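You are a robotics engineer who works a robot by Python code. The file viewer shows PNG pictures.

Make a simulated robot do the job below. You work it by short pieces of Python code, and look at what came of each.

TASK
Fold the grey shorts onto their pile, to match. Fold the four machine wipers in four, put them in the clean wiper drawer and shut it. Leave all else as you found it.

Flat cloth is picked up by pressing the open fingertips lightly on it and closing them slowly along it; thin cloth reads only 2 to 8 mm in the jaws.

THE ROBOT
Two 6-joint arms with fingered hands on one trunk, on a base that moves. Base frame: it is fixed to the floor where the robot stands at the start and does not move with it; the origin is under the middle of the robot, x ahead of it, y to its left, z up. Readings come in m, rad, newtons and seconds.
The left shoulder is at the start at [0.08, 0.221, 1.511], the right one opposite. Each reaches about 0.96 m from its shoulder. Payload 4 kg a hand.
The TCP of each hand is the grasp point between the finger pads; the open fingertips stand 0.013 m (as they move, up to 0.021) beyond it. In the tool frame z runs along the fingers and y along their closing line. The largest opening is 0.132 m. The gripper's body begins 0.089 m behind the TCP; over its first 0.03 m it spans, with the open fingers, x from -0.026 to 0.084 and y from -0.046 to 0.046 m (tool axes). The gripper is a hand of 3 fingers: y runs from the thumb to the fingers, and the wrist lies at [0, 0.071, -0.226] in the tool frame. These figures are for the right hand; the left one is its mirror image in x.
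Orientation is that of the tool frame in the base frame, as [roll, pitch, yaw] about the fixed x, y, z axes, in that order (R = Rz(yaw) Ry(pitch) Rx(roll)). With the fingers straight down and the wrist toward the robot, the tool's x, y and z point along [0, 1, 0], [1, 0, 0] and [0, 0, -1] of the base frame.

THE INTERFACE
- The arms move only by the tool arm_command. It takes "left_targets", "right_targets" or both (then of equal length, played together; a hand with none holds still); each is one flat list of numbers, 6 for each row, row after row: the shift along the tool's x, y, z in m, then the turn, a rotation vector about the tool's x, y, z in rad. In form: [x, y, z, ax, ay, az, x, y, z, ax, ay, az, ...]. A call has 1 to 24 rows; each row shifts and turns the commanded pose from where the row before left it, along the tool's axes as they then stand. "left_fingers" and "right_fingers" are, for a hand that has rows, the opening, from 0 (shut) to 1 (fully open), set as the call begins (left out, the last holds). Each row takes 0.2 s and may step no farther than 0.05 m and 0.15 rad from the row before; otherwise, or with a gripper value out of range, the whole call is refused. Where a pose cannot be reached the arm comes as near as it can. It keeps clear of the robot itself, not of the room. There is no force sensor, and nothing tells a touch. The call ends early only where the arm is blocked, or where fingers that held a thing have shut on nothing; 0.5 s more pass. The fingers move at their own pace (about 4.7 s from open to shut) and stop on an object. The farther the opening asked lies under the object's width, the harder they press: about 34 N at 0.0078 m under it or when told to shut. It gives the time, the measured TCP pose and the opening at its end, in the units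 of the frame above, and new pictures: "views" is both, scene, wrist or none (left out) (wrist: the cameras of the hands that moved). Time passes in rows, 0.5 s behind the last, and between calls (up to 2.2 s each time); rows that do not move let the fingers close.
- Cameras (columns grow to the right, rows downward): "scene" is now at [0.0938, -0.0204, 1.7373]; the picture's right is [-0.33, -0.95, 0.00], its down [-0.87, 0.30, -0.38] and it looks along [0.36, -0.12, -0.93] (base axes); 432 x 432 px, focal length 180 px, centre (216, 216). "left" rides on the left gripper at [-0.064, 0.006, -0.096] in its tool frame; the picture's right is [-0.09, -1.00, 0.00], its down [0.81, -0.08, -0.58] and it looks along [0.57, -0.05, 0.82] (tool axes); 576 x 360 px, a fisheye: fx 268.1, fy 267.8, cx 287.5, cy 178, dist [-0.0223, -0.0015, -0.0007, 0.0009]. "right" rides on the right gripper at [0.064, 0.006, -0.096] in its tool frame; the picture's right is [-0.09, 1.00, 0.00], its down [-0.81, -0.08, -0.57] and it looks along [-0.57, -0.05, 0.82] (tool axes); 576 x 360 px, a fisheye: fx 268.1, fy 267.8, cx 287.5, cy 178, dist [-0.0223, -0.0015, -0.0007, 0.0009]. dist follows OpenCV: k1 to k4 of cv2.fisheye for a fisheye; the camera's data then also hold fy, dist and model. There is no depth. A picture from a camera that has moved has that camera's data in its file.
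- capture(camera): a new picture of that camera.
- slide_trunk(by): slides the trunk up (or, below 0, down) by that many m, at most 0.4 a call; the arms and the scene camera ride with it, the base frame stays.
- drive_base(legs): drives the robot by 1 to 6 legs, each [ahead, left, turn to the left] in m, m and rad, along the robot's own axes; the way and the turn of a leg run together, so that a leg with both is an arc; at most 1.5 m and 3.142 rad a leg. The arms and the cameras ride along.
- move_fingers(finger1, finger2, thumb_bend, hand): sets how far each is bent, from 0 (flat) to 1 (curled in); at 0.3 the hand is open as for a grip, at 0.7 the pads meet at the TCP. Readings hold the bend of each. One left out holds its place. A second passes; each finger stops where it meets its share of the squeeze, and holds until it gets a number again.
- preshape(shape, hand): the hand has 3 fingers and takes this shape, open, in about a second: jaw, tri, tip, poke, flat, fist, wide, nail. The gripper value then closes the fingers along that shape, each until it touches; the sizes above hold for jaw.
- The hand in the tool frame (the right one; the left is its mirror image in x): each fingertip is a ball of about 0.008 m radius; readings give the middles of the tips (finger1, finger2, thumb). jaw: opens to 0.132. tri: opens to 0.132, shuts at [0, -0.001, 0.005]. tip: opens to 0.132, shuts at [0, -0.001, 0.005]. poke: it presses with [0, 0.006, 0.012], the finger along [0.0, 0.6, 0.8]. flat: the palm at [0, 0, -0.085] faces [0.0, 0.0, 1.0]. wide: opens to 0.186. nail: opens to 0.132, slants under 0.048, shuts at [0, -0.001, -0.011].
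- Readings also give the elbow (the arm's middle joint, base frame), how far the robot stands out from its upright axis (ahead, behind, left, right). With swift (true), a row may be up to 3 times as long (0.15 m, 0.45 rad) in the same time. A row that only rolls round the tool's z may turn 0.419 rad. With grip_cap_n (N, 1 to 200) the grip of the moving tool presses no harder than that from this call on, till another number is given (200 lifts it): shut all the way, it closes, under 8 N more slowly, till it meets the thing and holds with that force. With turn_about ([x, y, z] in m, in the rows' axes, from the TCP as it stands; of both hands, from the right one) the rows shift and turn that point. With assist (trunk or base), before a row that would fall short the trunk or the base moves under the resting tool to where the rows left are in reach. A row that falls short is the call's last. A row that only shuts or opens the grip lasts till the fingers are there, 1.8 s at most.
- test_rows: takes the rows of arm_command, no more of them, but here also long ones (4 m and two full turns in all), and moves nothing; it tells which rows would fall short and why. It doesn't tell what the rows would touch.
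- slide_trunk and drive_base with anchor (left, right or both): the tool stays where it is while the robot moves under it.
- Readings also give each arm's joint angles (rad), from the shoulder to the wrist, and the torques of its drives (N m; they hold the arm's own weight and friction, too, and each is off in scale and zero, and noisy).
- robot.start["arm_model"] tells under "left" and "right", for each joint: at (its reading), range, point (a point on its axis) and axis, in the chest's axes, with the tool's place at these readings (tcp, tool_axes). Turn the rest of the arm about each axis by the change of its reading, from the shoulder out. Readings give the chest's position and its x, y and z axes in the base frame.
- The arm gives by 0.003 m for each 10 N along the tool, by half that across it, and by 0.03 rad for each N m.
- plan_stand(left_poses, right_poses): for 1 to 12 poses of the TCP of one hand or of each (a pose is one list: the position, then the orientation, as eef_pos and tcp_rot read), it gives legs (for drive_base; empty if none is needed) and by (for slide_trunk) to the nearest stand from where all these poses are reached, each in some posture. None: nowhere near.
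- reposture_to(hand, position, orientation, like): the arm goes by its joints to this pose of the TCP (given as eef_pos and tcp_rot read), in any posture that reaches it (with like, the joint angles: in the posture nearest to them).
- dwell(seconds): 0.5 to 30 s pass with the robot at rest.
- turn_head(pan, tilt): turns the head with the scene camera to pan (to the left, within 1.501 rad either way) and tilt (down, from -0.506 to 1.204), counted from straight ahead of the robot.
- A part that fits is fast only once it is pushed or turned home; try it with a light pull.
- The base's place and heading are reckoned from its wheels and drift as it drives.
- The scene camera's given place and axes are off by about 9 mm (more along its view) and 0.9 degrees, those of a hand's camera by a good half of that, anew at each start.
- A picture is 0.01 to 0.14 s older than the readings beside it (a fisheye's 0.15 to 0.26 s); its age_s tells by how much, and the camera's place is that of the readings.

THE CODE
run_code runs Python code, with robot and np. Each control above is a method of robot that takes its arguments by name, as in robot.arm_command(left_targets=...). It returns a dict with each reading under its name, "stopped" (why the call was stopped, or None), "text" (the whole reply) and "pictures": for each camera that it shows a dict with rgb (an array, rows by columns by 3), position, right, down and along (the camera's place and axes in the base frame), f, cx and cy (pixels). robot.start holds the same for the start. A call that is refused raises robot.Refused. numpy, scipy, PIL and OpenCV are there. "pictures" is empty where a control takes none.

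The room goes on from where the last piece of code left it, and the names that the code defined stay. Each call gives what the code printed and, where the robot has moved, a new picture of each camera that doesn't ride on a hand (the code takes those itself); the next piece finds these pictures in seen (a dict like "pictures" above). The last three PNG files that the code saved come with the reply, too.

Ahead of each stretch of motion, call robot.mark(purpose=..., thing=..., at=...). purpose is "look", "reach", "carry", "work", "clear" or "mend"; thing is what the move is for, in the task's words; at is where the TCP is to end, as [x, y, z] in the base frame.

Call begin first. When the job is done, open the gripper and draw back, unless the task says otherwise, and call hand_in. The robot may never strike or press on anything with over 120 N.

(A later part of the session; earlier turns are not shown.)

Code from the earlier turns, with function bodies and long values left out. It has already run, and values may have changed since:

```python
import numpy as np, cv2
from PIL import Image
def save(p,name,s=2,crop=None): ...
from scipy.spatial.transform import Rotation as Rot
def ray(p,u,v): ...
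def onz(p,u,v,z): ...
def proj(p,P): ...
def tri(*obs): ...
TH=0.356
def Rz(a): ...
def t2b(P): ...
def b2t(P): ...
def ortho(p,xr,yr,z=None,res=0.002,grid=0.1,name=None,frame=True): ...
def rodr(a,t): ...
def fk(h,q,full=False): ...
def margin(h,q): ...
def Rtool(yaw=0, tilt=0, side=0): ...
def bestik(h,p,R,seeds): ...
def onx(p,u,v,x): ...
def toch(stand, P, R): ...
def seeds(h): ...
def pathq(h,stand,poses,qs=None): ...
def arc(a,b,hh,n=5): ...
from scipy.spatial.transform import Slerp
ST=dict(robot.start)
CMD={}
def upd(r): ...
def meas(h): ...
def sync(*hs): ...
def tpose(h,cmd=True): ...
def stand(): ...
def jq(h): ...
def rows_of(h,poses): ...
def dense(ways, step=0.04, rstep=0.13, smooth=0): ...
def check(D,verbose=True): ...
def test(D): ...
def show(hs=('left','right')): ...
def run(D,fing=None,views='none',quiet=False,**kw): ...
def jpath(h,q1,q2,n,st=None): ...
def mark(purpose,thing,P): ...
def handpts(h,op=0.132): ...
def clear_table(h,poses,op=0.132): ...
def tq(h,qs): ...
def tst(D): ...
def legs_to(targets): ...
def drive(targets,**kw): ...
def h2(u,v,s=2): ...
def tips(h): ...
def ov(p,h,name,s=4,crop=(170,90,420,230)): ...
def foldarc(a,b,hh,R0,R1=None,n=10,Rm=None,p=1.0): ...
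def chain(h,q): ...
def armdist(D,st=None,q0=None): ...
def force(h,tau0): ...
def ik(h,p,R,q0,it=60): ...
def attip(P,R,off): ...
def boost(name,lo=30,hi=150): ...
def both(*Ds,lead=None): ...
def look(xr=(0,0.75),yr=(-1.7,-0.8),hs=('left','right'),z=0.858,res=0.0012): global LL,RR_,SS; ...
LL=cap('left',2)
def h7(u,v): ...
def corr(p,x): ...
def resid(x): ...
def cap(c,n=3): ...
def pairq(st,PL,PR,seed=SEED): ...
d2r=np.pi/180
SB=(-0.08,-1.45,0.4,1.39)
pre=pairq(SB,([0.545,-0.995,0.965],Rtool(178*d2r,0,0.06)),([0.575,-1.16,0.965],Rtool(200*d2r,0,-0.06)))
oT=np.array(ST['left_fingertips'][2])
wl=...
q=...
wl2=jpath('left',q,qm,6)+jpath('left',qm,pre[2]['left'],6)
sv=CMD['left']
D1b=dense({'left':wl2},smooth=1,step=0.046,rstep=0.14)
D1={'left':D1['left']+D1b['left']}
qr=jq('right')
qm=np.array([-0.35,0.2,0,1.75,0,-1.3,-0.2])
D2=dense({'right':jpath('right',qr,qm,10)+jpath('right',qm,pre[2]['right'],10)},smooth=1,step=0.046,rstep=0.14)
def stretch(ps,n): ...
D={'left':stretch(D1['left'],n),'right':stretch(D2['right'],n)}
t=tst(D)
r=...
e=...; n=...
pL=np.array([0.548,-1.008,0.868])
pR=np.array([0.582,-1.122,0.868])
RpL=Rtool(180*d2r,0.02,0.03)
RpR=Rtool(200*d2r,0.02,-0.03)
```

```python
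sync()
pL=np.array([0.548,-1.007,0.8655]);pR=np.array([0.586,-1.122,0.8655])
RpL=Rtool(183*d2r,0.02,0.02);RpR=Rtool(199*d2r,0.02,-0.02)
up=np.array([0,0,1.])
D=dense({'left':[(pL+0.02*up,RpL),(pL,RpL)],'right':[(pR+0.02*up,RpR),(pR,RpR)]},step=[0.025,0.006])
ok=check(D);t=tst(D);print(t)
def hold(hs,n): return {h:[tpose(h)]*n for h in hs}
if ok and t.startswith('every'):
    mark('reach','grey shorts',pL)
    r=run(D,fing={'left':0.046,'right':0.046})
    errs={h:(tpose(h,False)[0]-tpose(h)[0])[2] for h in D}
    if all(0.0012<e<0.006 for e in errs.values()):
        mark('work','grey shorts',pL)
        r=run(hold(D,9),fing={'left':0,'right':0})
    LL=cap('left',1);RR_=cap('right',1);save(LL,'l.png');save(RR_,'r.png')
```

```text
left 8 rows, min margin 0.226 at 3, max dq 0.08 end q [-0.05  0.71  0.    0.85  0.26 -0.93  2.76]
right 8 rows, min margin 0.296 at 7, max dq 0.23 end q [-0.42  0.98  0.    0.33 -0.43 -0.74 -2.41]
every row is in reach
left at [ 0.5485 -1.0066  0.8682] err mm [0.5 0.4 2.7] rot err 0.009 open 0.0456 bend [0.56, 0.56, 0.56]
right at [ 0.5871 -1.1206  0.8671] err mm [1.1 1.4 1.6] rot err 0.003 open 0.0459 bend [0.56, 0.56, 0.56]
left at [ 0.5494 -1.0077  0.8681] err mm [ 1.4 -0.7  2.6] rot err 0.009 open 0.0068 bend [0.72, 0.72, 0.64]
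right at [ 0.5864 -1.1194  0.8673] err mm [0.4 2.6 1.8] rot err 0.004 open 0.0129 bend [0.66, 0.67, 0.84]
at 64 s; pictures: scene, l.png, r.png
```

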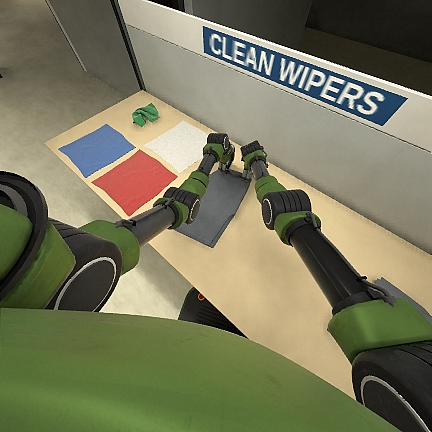

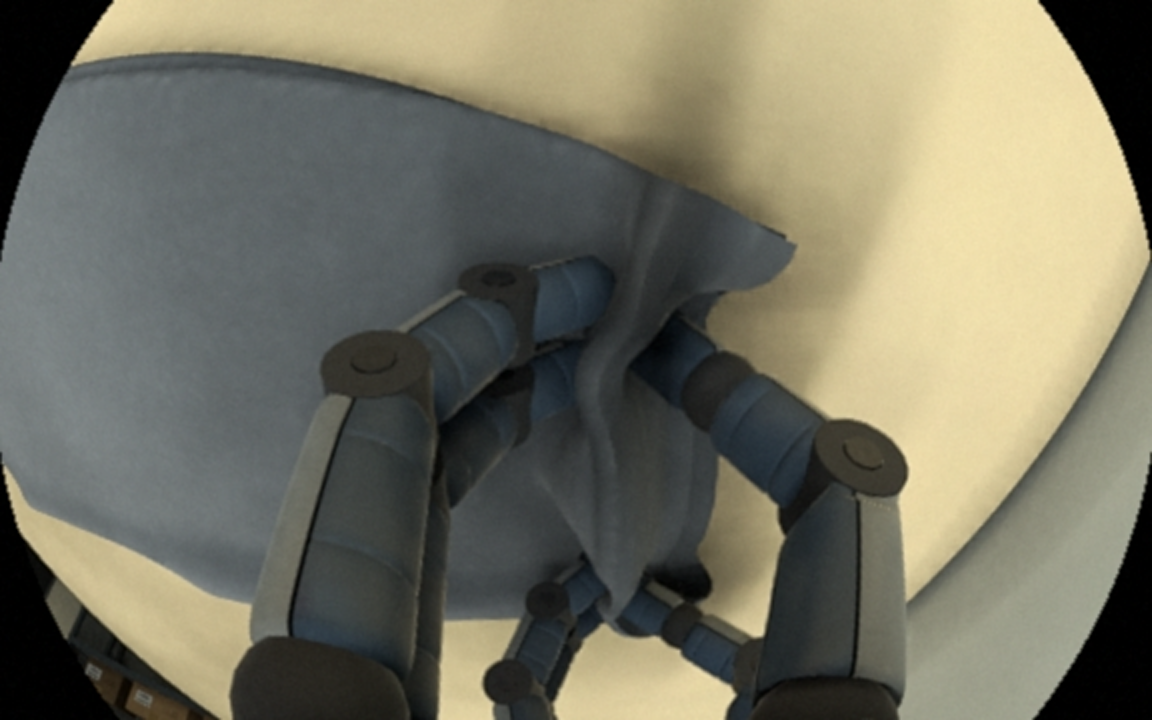

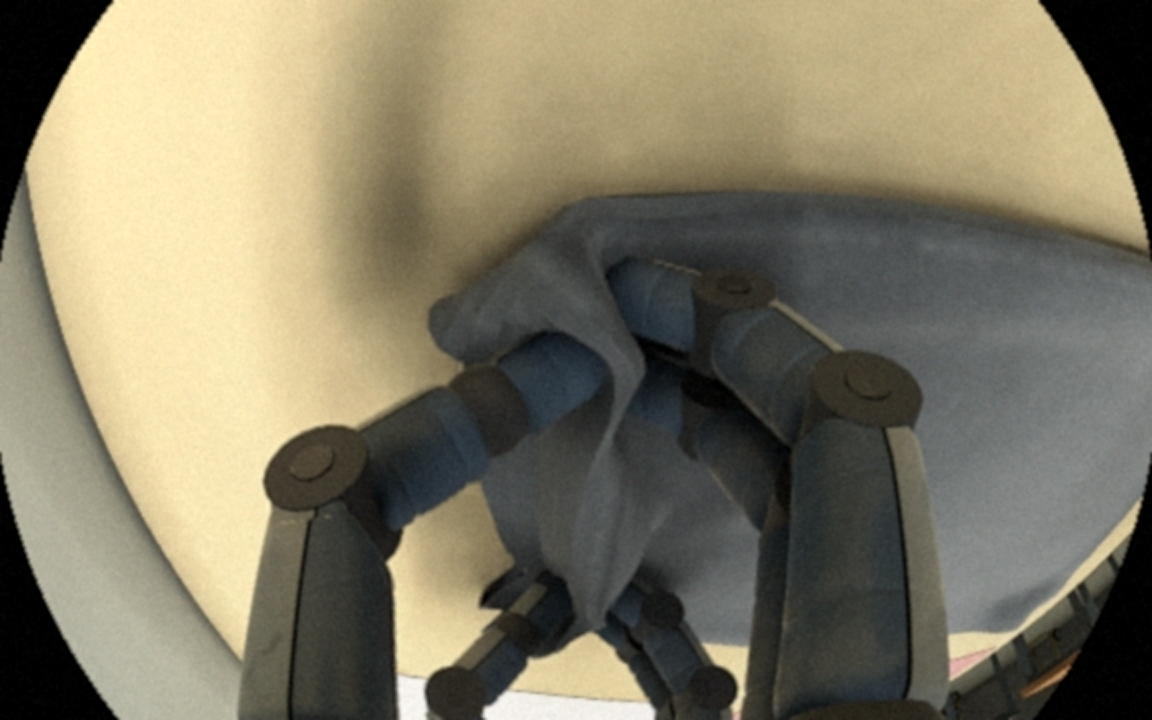

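```python
print(ST['right_fingertips'],ST['left_fingertips'])
sync()
pL=tpose('left')[0];pR=tpose('right')[0]
wl=[(pL+[-0.012,-0.003,0.04],Rtool(183*d2r,-0.05,0.03)),(pL+[-0.05,-0.012,0.095],Rtool(183*d2r,-0.15,0.05)),([0.43,-1.03,1.005],Rtool(183*d2r,-0.3,0.06))]
wr=[(pR+[-0.012,-0.003,0.04],Rtool(198*d2r,-0.05,-0.03)),(pR+[-0.053,-0.013,0.095],Rtool(197*d2r,-0.15,-0.05)),([0.457,-1.147,1.005],Rtool(195*d2r,-0.3,-0.06))]
D=dense({'left':wl,'right':wr},step=0.022,smooth=1)
ok=check(D);t=tst(D);print(t)
if t.startswith('every'):
    mark('work','grey shorts',wl[-1][0])
    r=run(D)
    LL=cap('left',1);RR_=cap('right',1);save(LL,'l.png');save(RR_,'r.png');SS=cap('scene');save(SS,'s.png',6,(150,110,300,270))
```

```text
[[0.0125, 0.0149, 0.0032], [-0.0118, 0.0143, 0.0048], [0.0008, -0.001, -0.0026]] [[-0.0123, 0.002, 0.0041], [0.0123, 0.0021, 0.0045], [-0.0006, -0.0174, 0.0029]]
left 10 rows, min margin 0.190 at 5, max dq 0.12 end q [ 0.07  0.26  0.    1.91  0.42 -1.25  2.8 ]
right 10 rows, min margin 0.503 at 4, max dq 0.25 end q [-0.64  0.41  0.    1.68 -0.62 -1.29 -2.43]
every row is in reach
left at [ 0.4303 -1.0317  1.0012] err mm [ 0.3 -1.7 -3.8] rot err 0.014 open 0.0068 bend [0.73, 0.72, 0.64]
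right at [ 0.4568 -1.1469  1.0024] err mm [-0.2  0.1 -2.6] rot err 0.003 open 0.0122 bend [0.67, 0.67, 0.84]
at 66 s; pictures: scene, l.png, r.png, s.png
```

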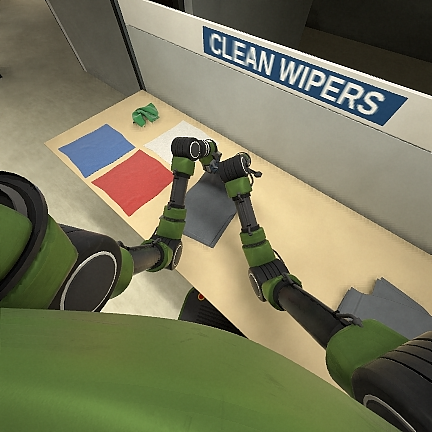

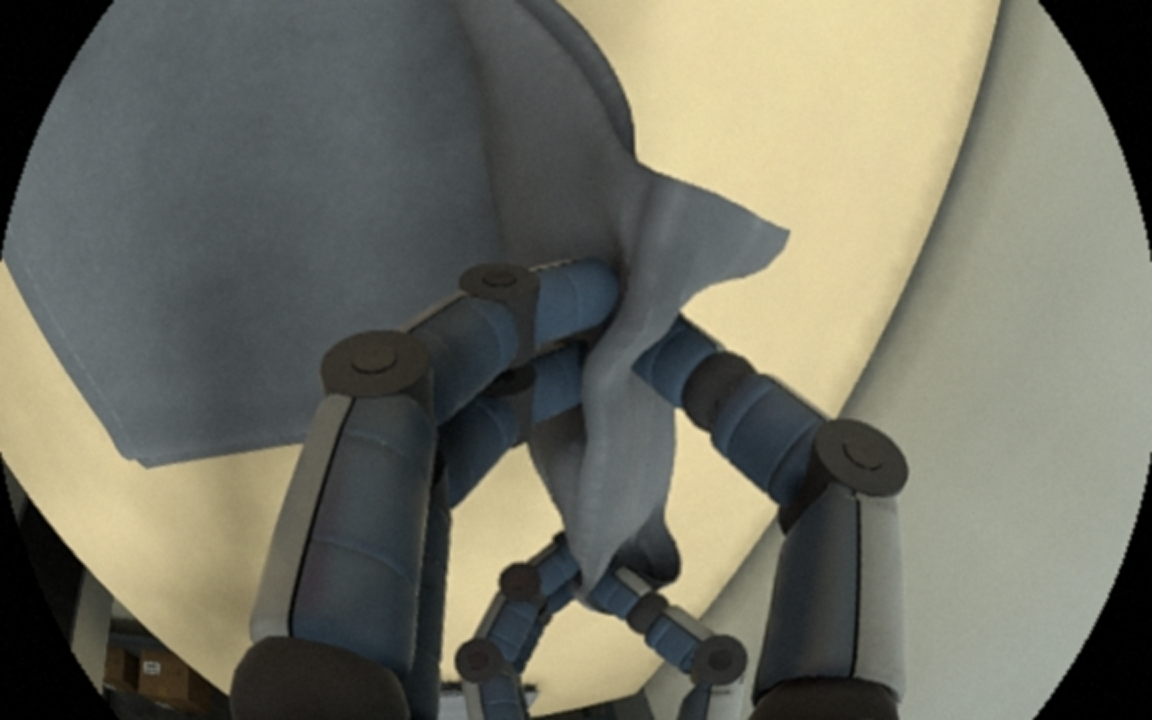

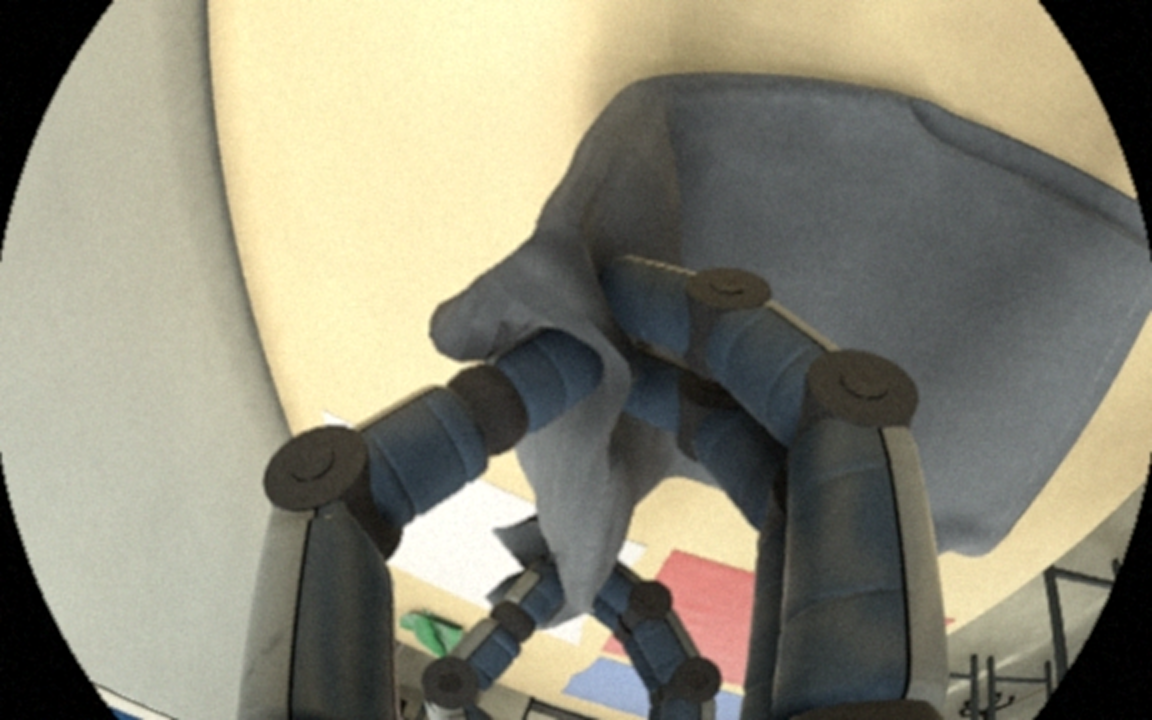

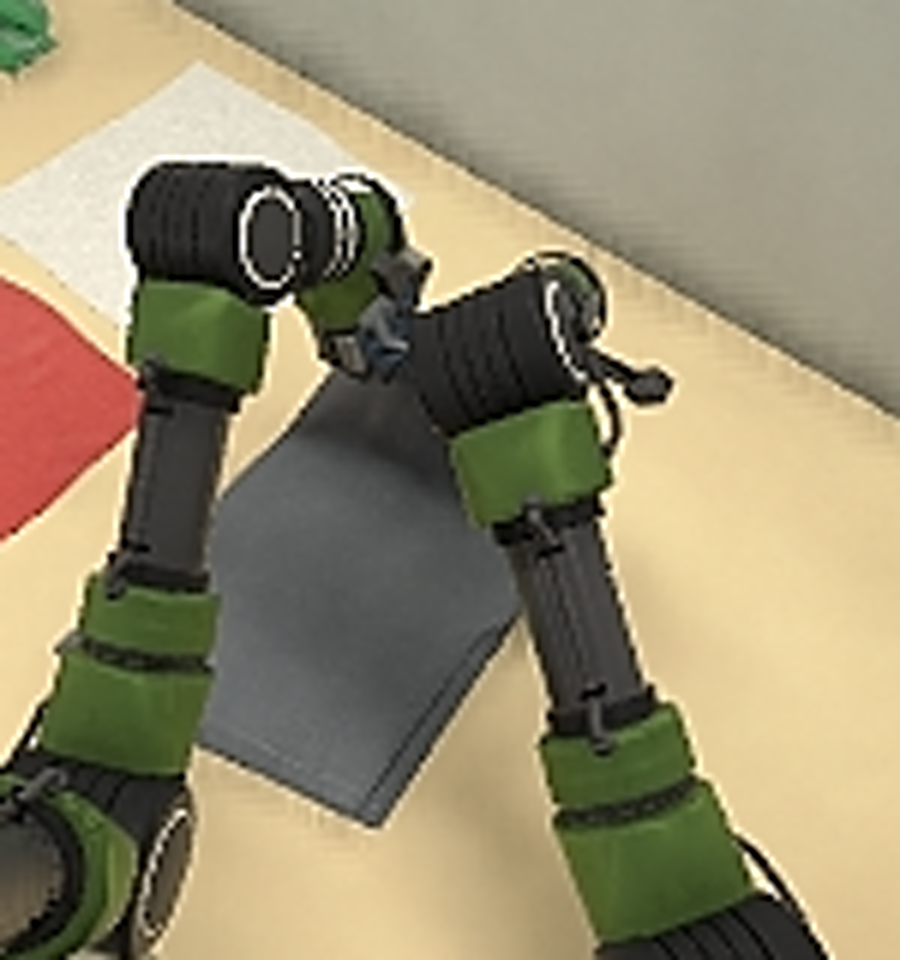

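```python
mark('work','grey shorts',[0.135,-1.07,0.892])
r=drive([(-0.215,-1.485,0.406)]);show()
eL=np.array([0.138,-1.066,0.892]);eR=np.array([0.150,-1.182,0.892])
wl=[([0.23,-1.062,0.978],Rtool(184*d2r,-0.4,0.08)),([0.17,-1.065,0.928],Rtool(184*d2r,-0.45,0.09)),(eL,Rtool(184*d2r,-0.45,0.1))]
wr=[([0.25,-1.178,0.978],Rtool(192*d2r,-0.4,-0.08)),([0.185,-1.181,0.928],Rtool(190*d2r,-0.45,-0.09)),(eR,Rtool(189*d2r,-0.45,-0.1))]
D=dense({'left':wl,'right':wr},step=0.022,smooth=1)
ok=check(D);t=tst(D);print(t)
if t.startswith('every'):
    r=run(D)
look(xr=(0,0.6),yr=(-1.45,-0.8),res=0.001)
```

```text
stopped None stand [-0.214 -1.484  0.405  1.39 ]
left at [ 0.2968 -1.0584  1.0017] err mm [0. 0. 0.] rot err 0.000 open 0.0068 bend [0.73, 0.72, 0.64]
right at [ 0.3231 -1.1738  1.0019] err mm [0. 0. 0.] rot err 0.000 open 0.0122 bend [0.67, 0.67, 0.84]
left 10 rows, min margin 0.220 at 0, max dq 0.07 end q [ 0.36 -0.26  0.    2.07  0.86 -1.01  2.3 ]
right 10 rows, min margin 0.632 at 0, max dq 0.06 end q [-1.06  0.13  0.    1.67 -1.07 -1.35 -1.83]
every row is in reach
left at [ 0.1376 -1.0669  0.8917] err mm [-0.4 -0.9 -0.3] rot err 0.002 open 0.0068 bend [0.73, 0.72, 0.64]
right at [ 0.15   -1.1816  0.8929] err mm [-0.   0.4  0.9] rot err 0.002 open 0.0119 bend [0.67, 0.67, 0.84]
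at 74 s; pictures: scene, l.png, r.png, o.png
```

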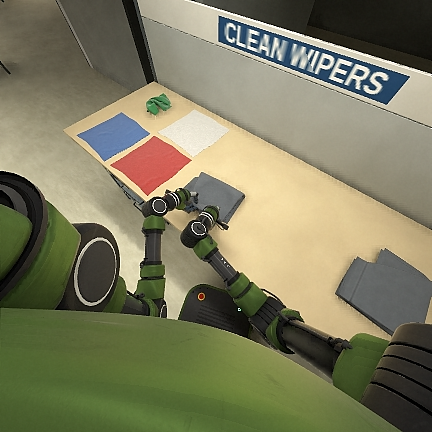

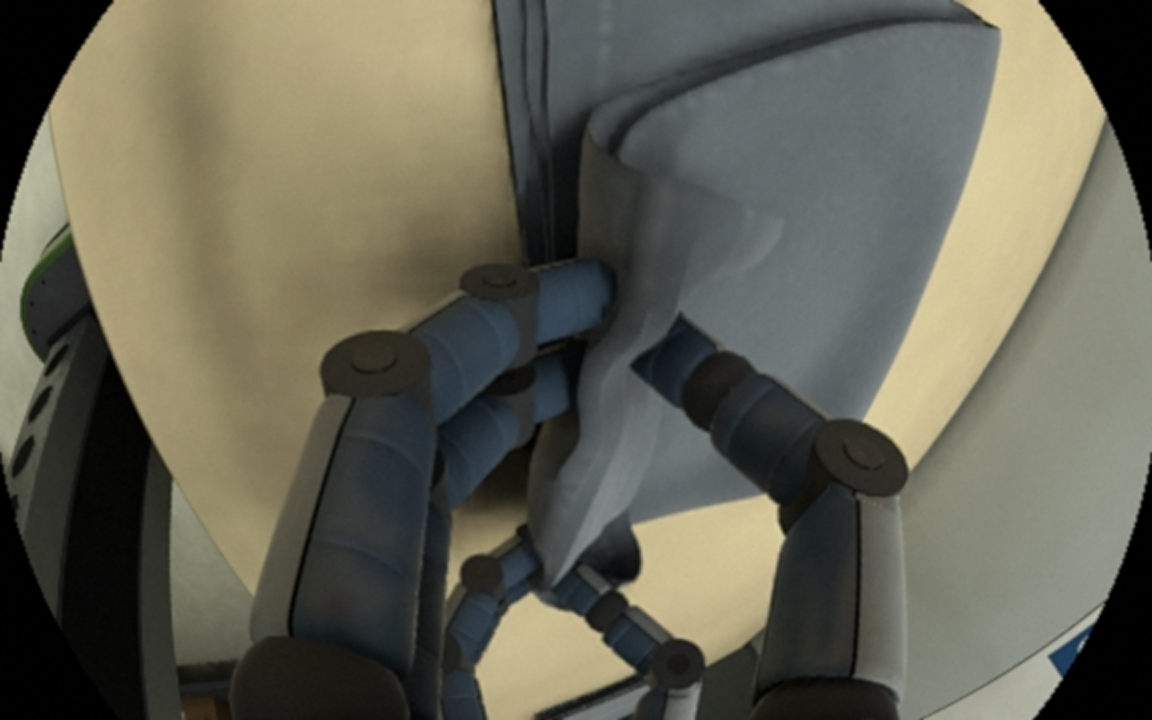

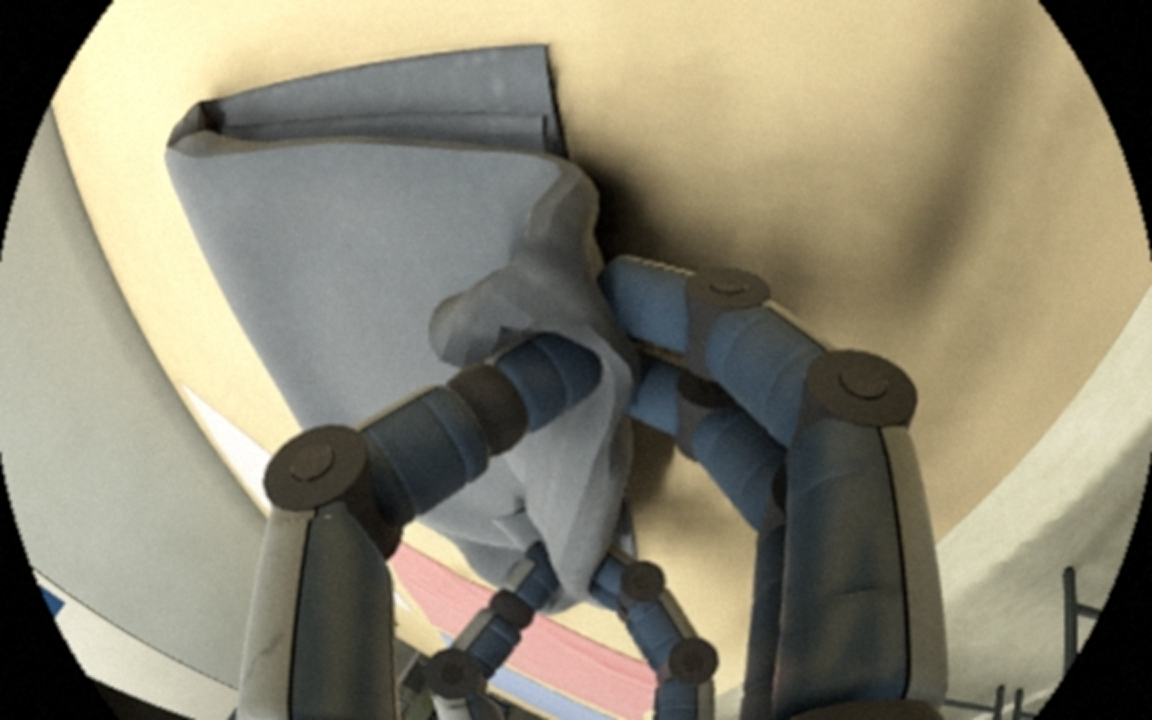

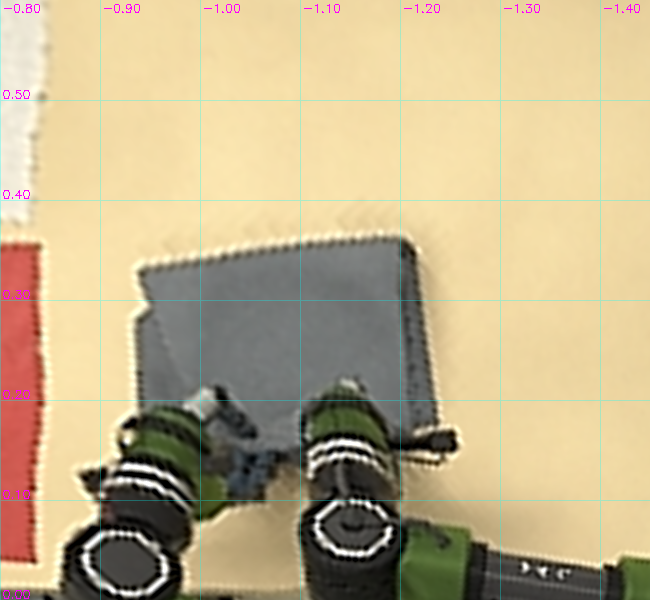

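```python
eL=np.array([0.139,-1.096,0.889]);eR=np.array([0.151,-1.212,0.889])
RL=Rtool(184*d2r,-0.35,0.08);RR=Rtool(188*d2r,-0.35,-0.08)
D=dense({'left':[(eL+[0,0.01,0.015],RL),(eL,RL)],'right':[(eR+[0,0.01,0.015],RR),(eR,RR)]},step=0.012)
t=tst(D);print(t)
if t.startswith('every'):
    r=run(D)
    RL=Rtool(184*d2r,-0.15,0.05);RR=Rtool(188*d2r,-0.15,-0.05)
    D=dense({'left':[(eL+[-0.012,0,-0.005],RL)],'right':[(eR+[-0.012,0,-0.005],RR)]},step=0.003)
    mark('clear','grey shorts',eL+[-0.1,0,0])
    r=run(D,fing={'left':0.03,'right':0.03})
look(xr=(0,0.6),yr=(-1.45,-0.8),res=0.001);print(b2t(tips('left')),b2t(tips('right')))
```

```text
every row is in reach
left at [ 0.1382 -1.097   0.8897] err mm [-0.8 -1.   0.7] rot err 0.001 open 0.0068 bend [0.73, 0.72, 0.64]
right at [ 0.1504 -1.2117  0.8895] err mm [-0.6  0.3  0.5] rot err 0.005 open 0.0119 bend [0.67, 0.67, 0.84]
left at [ 0.1267 -1.0955  0.8836] err mm [-0.3  0.5 -0.4] rot err 0.002 open 0.0306 bend [0.61, 0.61, 0.6]
right at [ 0.1387 -1.2119  0.8845] err mm [-0.3  0.1  0.5] rot err 0.002 open 0.0292 bend [0.61, 0.61, 0.61]
[[ 0.1034 -1.0858  0.8746]
 [ 0.1053 -1.1092  0.8756]
 [ 0.1511 -1.0952  0.8838]] [[ 0.1186 -1.2263  0.8746]
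 [ 0.1145 -1.2029  0.8766]
 [ 0.1627 -1.2086  0.8837]]
at 80 s; pictures: scene, l.png, r.png, o.png
```

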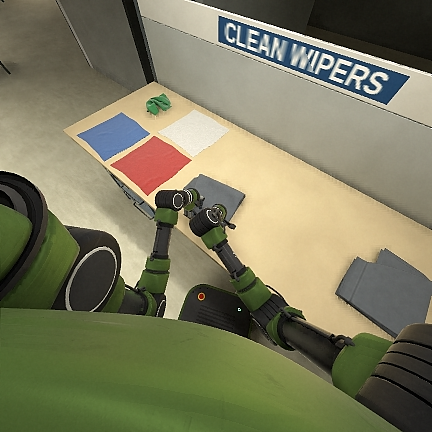

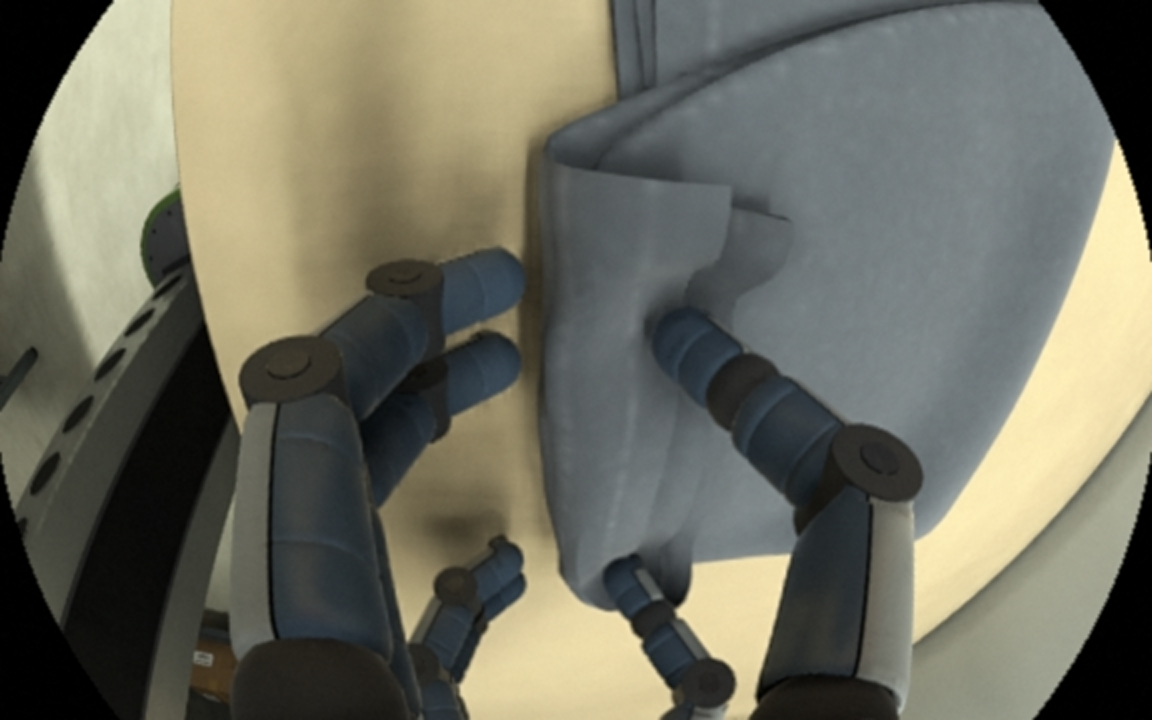

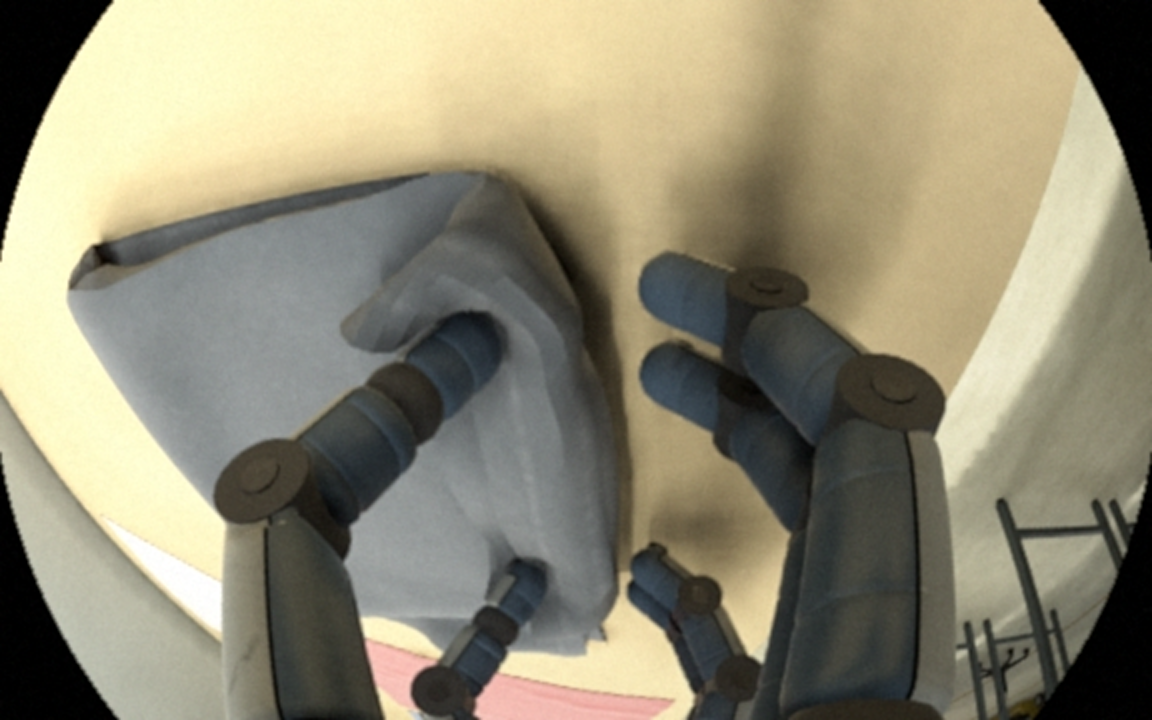

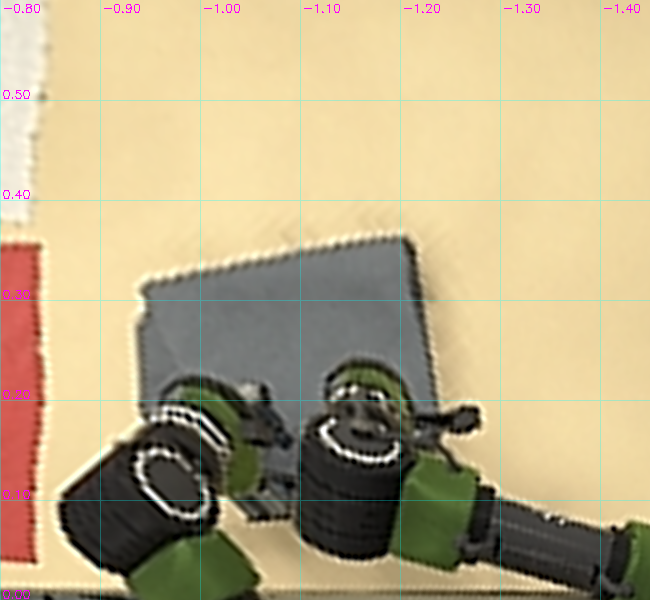

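```python
sync()
RL=Rtool(186*d2r,0.13);RR=Rtool(190*d2r,0.13)
cL=np.array([0.283,-0.983,0.935]);cR=np.array([0.317,-1.18,0.935])
pL=tpose('left');pR=tpose('right')
D=dense({'left':[(pL[0]+[-0.005,0,0.035],pL[1]),([0.19,-1.05,0.945],Rtool(184*d2r,-0.05)),(cL,RL)],'right':[(pR[0]+[-0.005,0,0.035],pR[1]),([0.21,-1.2,0.945],Rtool(189*d2r,-0.05)),(cR,RR)]},step=0.03,smooth=1)
ok=check(D);t=tst(D);print(t)
if ok and t.startswith('every'):
    mark('reach','grey shorts',cL)
    r=run(D,fing={'left':0.056,'right':0.056})
    look(xr=(0,0.6),yr=(-1.45,-0.8),res=0.001)
```

```text
left 8 rows, min margin 0.237 at 6, max dq 0.16 end q [ 0.1   0.48  0.    1.47  0.22 -1.43  2.76]
right 8 rows, min margin 0.424 at 3, max dq 0.13 end q [-0.55  0.57  0.    1.31 -0.39 -1.47 -2.4 ]
every row is in reach
left at [ 0.2826 -0.9824  0.935 ] err mm [-0.4  0.6  0. ] rot err 0.003 open 0.0558 bend [0.53, 0.53, 0.53]
right at [ 0.3168 -1.1808  0.9348] err mm [-0.2 -0.8 -0.2] rot err 0.003 open 0.0561 bend [0.53, 0.53, 0.53]
at 82 s; pictures: scene, l.png, r.png, o.png
```

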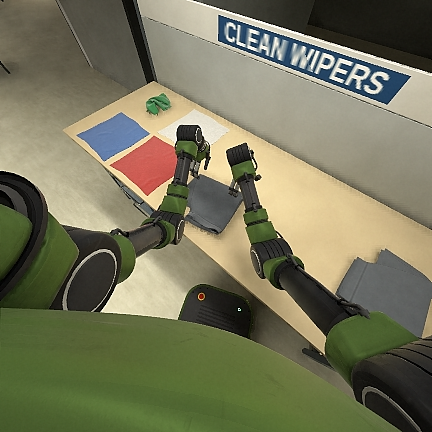

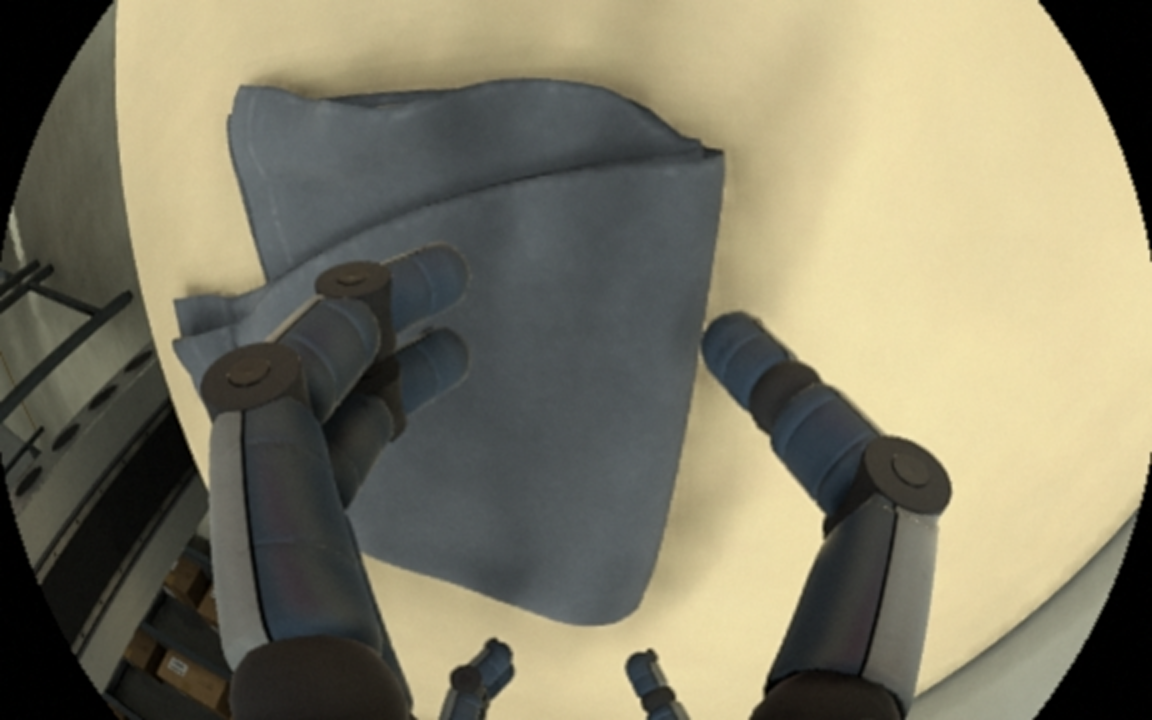

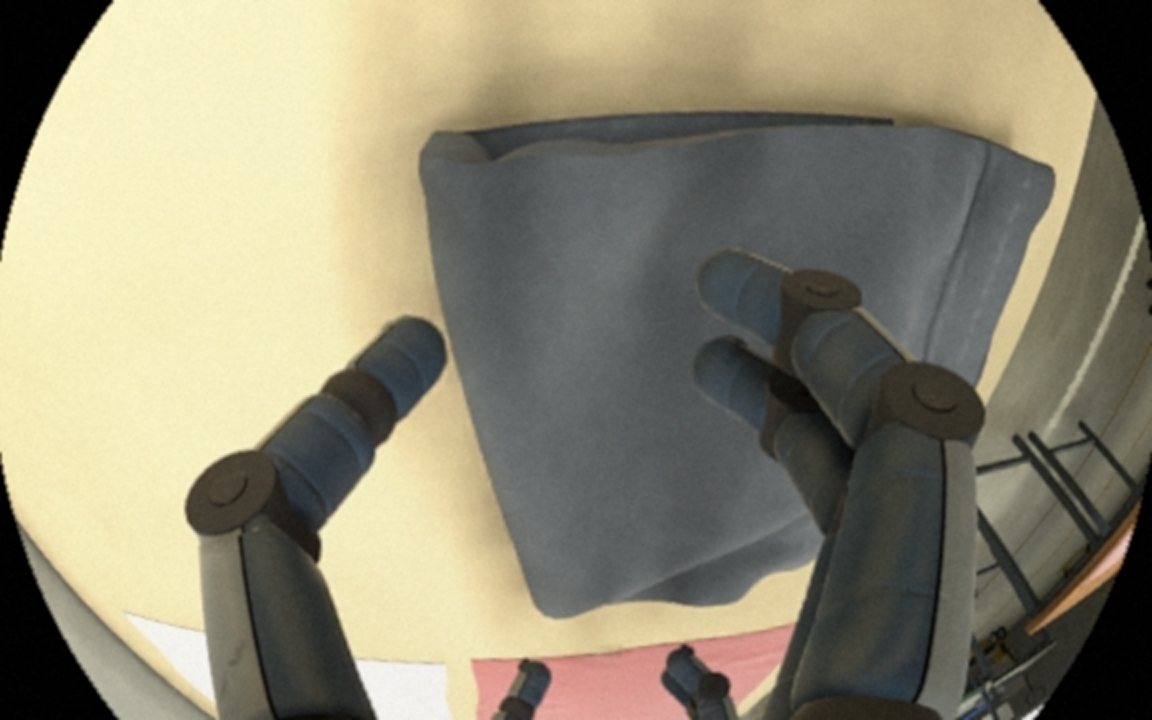

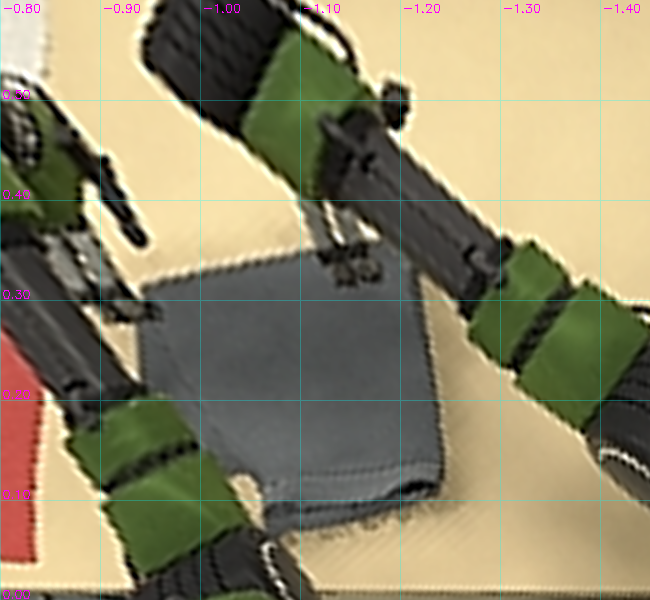

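```python
def ortho2(xr,yr,z,res=0.0007,grid=0.05):
    ortho(LL,xr,yr,res=res,name='ol_.png',z=z,grid=grid);ortho(RR_,xr,yr,res=res,name='or_.png',z=z,grid=grid)
    Image.fromarray(np.hstack([np.array(Image.open('ol_.png')),np.array(Image.open('or_.png'))])).save('o2.png')
    import os;os.remove('ol_.png');os.remove('or_.png')
ortho2((0.0,0.45),(-1.32,-0.88),0.865)
for uv in [(723,152),(700,340),(660,540)]: print('L',b2t(onz(LL,*h2(*uv),0.863)))
for uv in [(421,165),(440,300),(490,480),(530,590)]: print('R',b2t(onz(RR_,*h2(*uv),0.865)))
print(b2t(tips('left')),b2t(tips('right')))
```

```text
L [ 0.3139 -0.9474  0.863 ]
L [ 0.3278 -1.0169  0.863 ]
L [ 0.3503 -1.139   0.863 ]
R [ 0.3584 -1.202   0.865 ]
R [ 0.3536 -1.1537  0.865 ]
R [ 0.3375 -1.0628  0.865 ]
R [ 0.3177 -0.9645  0.865 ]
[[ 0.2455 -0.9738  0.9352]
 [ 0.2483 -0.9981  0.9352]
 [ 0.3174 -0.9786  0.9261]] [[ 0.2831 -1.1987  0.9333]
 [ 0.2789 -1.1751  0.9344]
 [ 0.3539 -1.174   0.9263]]
at 82 s; pictures: o2.png
```

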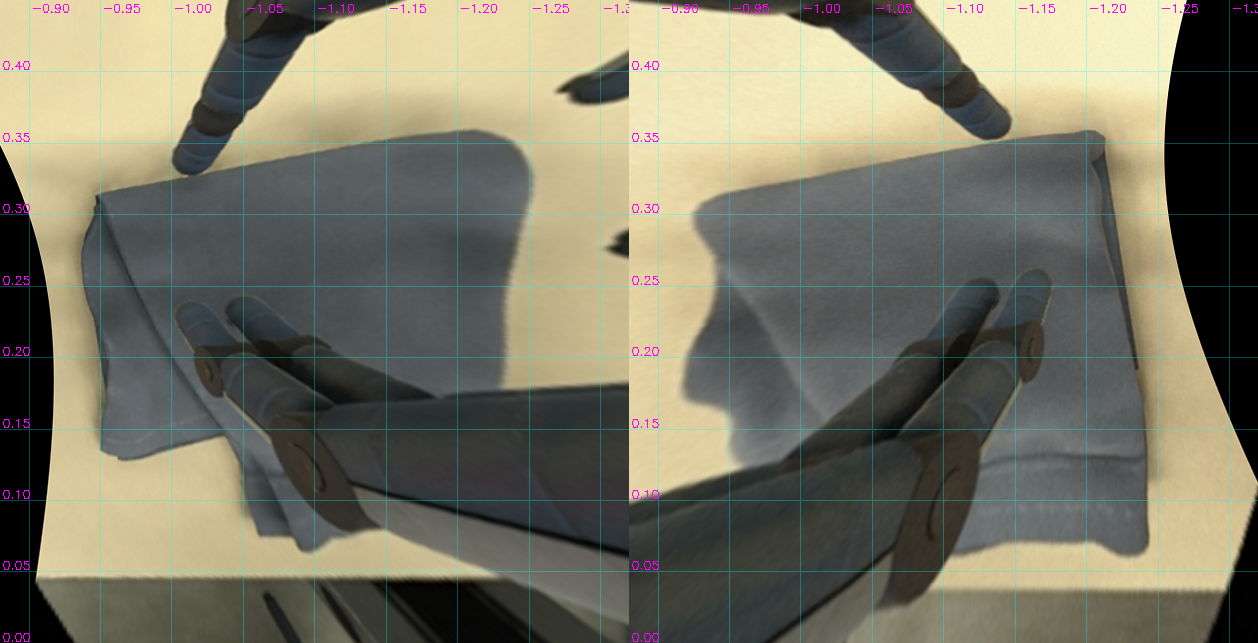

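```python
sync()
cL=np.array([0.298,-0.988,0.868]);cR=np.array([0.332,-1.177,0.868])
RL=Rtool(188*d2r,0.13);RR=Rtool(190*d2r,0.13)
D=dense({'left':[(cL+0.03*up,RL),(cL,RL)],'right':[(cR+0.03*up,RR),(cR,RR)]},step=[0.02,0.007])
ok=check(D);t=tst(D);print(t)
if ok and t.startswith('every'):
    r=run(D)
    errs={h:(tpose(h,False)[0]-tpose(h)[0])[2] for h in D}
    if all(-0.0015<e<0.006 for e in errs.values()):
        mark('carry','grey shorts',cL)
        r=run(hold(D,11),fing={'left':0,'right':0})
    LL=cap('left',1);RR_=cap('right',1);save(LL,'l.png');save(RR_,'r.png');print(b2t(tips('left')),b2t(tips('right')))
```

```text
left 8 rows, min margin 0.206 at 2, max dq 0.06 end q [ 0.08  0.47  0.    1.28  0.2  -1.22  2.78]
right 8 rows, min margin 0.572 at 0, max dq 0.07 end q [-0.53  0.59  0.    1.09 -0.4  -1.28 -2.34]
every row is in reach
left at [ 0.298  -0.9882  0.869 ] err mm [-0.  -0.2  1. ] rot err 0.003 open 0.0558 bend [0.53, 0.53, 0.53]
right at [ 0.3325 -1.1765  0.8694] err mm [0.5 0.5 1.4] rot err 0.004 open 0.0561 bend [0.53, 0.53, 0.53]
left at [ 0.2982 -0.9892  0.8705] err mm [ 0.2 -1.2  2.5] rot err 0.004 open 0.0119 bend [0.68, 0.68, 0.67]
right at [ 0.3314 -1.1754  0.8703] err mm [-0.6  1.6  2.3] rot err 0.005 open 0.0156 bend [0.68, 0.68, 0.67]
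[[ 0.2843 -0.9789  0.8676]
 [ 0.2882 -1.0025  0.869 ]
 [ 0.307  -0.9877  0.8678]] [[ 0.3201 -1.1896  0.868 ]
 [ 0.3175 -1.1666  0.8698]
 [ 0.3412 -1.1741  0.8677]]
at 90 s; pictures: scene, l.png, r.png
```

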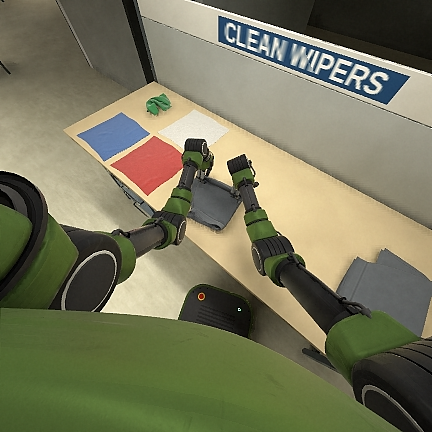

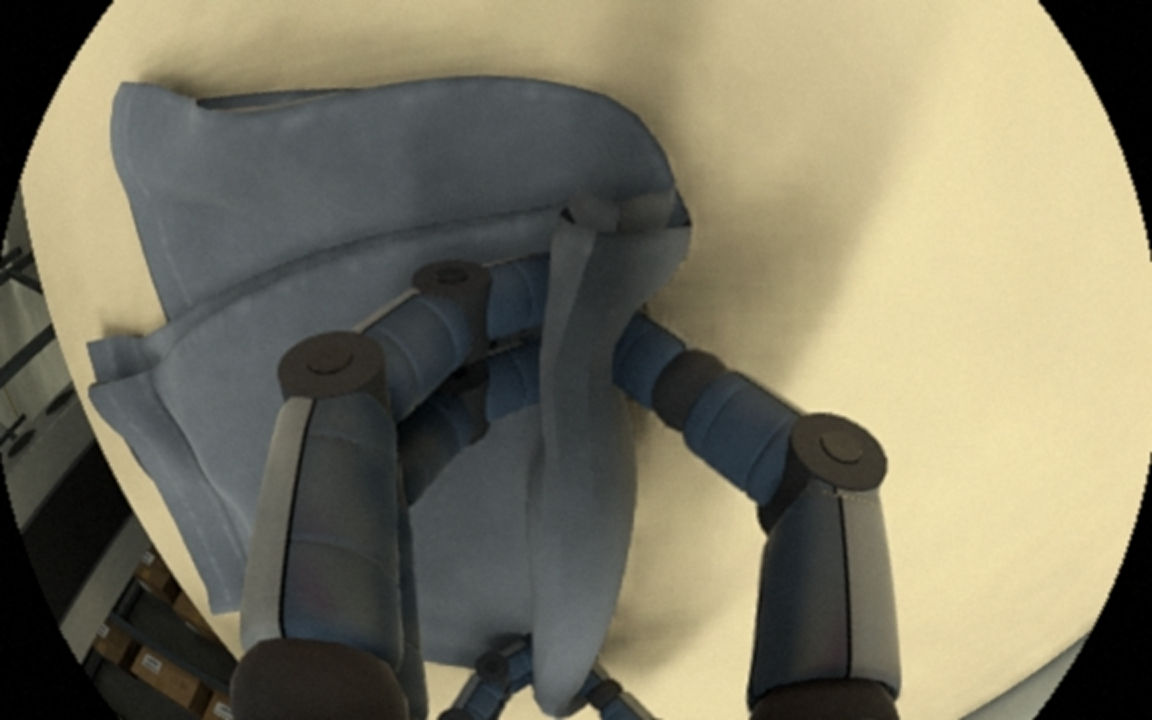

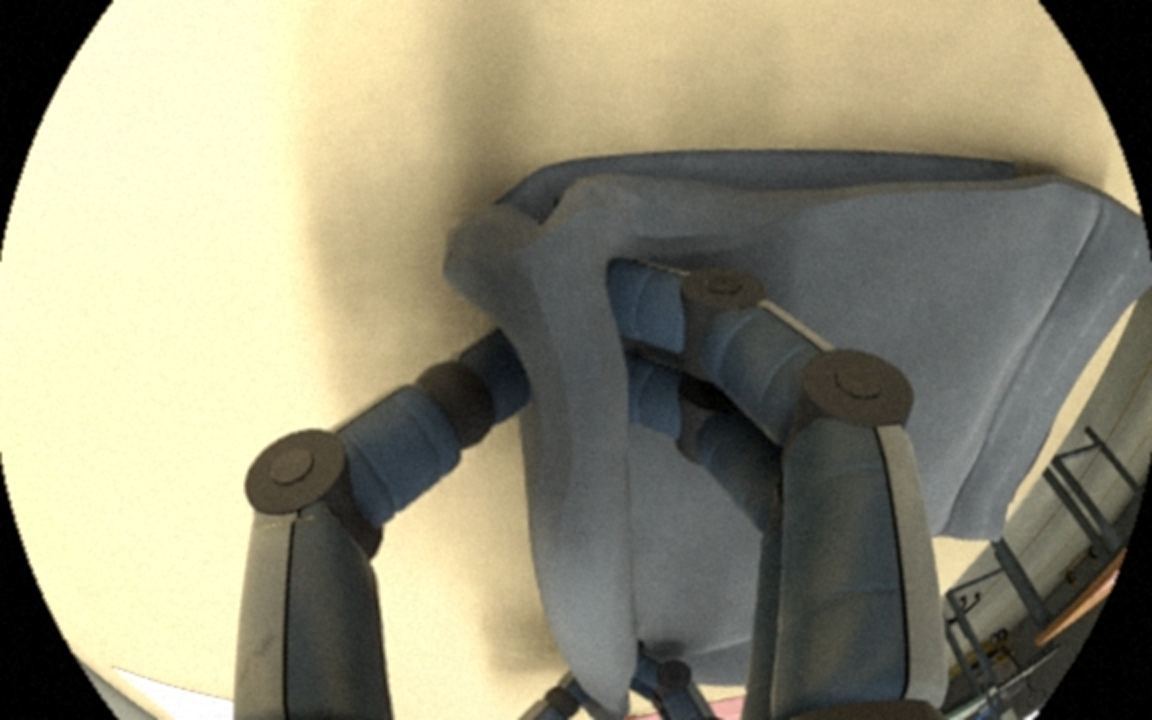

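```python
print(ST['time_s']);show()
def restand(pose,s_from,s_to):
    p,R=toch(s_from,*pose);Q=Rz(s_to[2]);return (Q@(p+[0.004,0,0])+[s_to[0],s_to[1],s_to[3]],Q@R)
cz=stand()[3]
lay=[(-1.66,1.15,-0.55),(-1.76,1.07,-0.42),(-1.87,0.985,-0.25),(-1.955,0.935,-0.08),(-1.987,0.906,0.05)]
res=[]
for hd in [-1.3,-1.15,-1.0,-0.85]:
  for sy in [-1.5,-1.43,-1.36]:
    for sx in [-0.1,-0.15,-0.2]:
        st=(sx,sy,hd,cz)
        os_=[pairq(st,([0.43,y,z],Rtool(88*d2r,tl)),([0.24,y,z],Rtool(90*d2r,tl))) for y,z,tl in (lay[0],lay[1],lay[-1])]
        if all(os_): res.append((round(min(o[0] for o in os_),2),[round(float(o[1]),3) for o in os_],st,os_[0][2]['left'].round(2),os_[0][2]['right'].round(2),os_[-1][2]['right'].round(2)))
res.sort(key=lambda a:-a[0])
for r in res[:10]: print(r)
```

```text
89.6
left at [ 0.2982 -0.9892  0.8705] err mm [ 0.2 -1.2  2.5] rot err 0.004 open 0.0119 bend [0.68, 0.68, 0.67]
right at [ 0.3314 -1.1754  0.8703] err mm [-0.6  1.6  2.3] rot err 0.005 open 0.0156 bend [0.68, 0.68, 0.67]
(np.float64(0.16), [0.125, 0.158, 0.172], (-0.1, -1.36, -1.15, 1.39), array([ 0.72,  0.23,  0.  ,  2.36,  1.07, -1.65,  2.64]), array([-1.23,  0.58,  0.  ,  1.75, -1.38, -1.85, -2.29]), array([-0.48,  0.85,  0.  ,  0.71, -0.53, -1.18, -2.13]))
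(np.float64(0.11), [0.048, 0.132, 0.164], (-0.1, -1.43, -1.3, 1.39), array([ 1.19,  0.17,  0.  ,  2.45,  1.34, -1.81,  2.61]), array([-1.46,  0.64,  0.  ,  1.64, -1.42, -1.9 , -2.23]), array([-0.7 ,  0.82,  0.  ,  0.78, -0.55, -1.25, -2.09]))
(np.float64(0.09), [0.077, 0.141, 0.16], (-0.15, -1.43, -1.15, 1.39), array([ 0.96,  0.28,  0.  ,  2.28,  1.26, -1.76,  2.56]), array([-1.35,  0.71,  0.  ,  1.5 , -1.42, -1.92, -2.15]), array([-0.61,  0.86,  0.  ,  0.7 , -0.58, -1.25, -2.01]))
(np.float64(0.06), [0.078, 0.151, 0.167], (-0.1, -1.43, -1.15, 1.39), array([ 0.93,  0.18,  0.  ,  2.43,  1.24, -1.76,  2.62]), array([-1.37,  0.6 ,  0.  ,  1.71, -1.46, -1.95, -2.26]), array([-0.57,  0.68,  0.  ,  1.04, -0.54, -1.36, -2.13]))
(np.float64(0.05), [0.027, 0.083, 0.15], (-0.15, -1.5, -1.3, 1.39), array([ 1.4 ,  0.27,  0.  ,  2.3 ,  1.5 , -1.92,  2.53]), array([-1.56,  0.79,  0.  ,  1.35, -1.42, -1.96, -2.07]), array([-0.84,  0.86,  0.  ,  0.71, -0.59, -1.3 , -1.95]))
(np.float64(0.04), [0.039, 0.112, 0.145], (-0.2, -1.5, -1.15, 1.39), array([ 1.15,  0.36,  0.  ,  2.14,  1.4 , -1.85,  2.47]), array([-1.44,  0.88,  0.  ,  1.16, -1.4 , -1.97, -1.97]), array([-0.74,  0.94,  0.  ,  0.54, -0.62, -1.26, -1.85]))
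(np.float64(0.04), [0.109, 0.144, 0.162], (-0.15, -1.43, -1.0, 1.39), array([ 0.72,  0.3 ,  0.  ,  2.24,  1.19, -1.7 ,  2.56]), array([-1.25,  0.66,  0.  ,  1.59, -1.46, -1.96, -2.19]), array([-0.47,  0.71,  0.  ,  0.99, -0.56, -1.37, -2.08]))
(np.float64(0.02), [0.026, 0.086, 0.158], (-0.1, -1.5, -1.3, 1.39), array([ 1.42,  0.17,  0.  ,  2.45,  1.54, -1.93,  2.59]), array([-1.58,  0.67,  0.  ,  1.58, -1.48, -1.99, -2.18]), array([-0.8 ,  0.67,  0.  ,  1.06, -0.56, -1.41, -2.07]))
(np.float64(0.02), [0.109, 0.154, 0.168], (-0.1, -1.43, -1.0, 1.39), array([ 0.67,  0.21,  0.  ,  2.39,  1.16, -1.7 ,  2.62]), array([-1.27,  0.56,  0.  ,  1.79, -1.52, -1.99, -2.29]), array([-0.43,  0.56,  0.  ,  1.24, -0.54, -1.43, -2.17]))
(np.float64(0.0), [0.036, 0.113, 0.153], (-0.15, -1.5, -1.15, 1.39), array([ 1.15,  0.26,  0.  ,  2.3 ,  1.42, -1.86,  2.54]), array([-1.46,  0.75,  0.  ,  1.42, -1.46, -2.01, -2.1 ]), array([-0.71,  0.71,  0.  ,  0.98, -0.58, -1.41, -2.  ]))
at 90 s; pictures: none, as the robot has not moved
```

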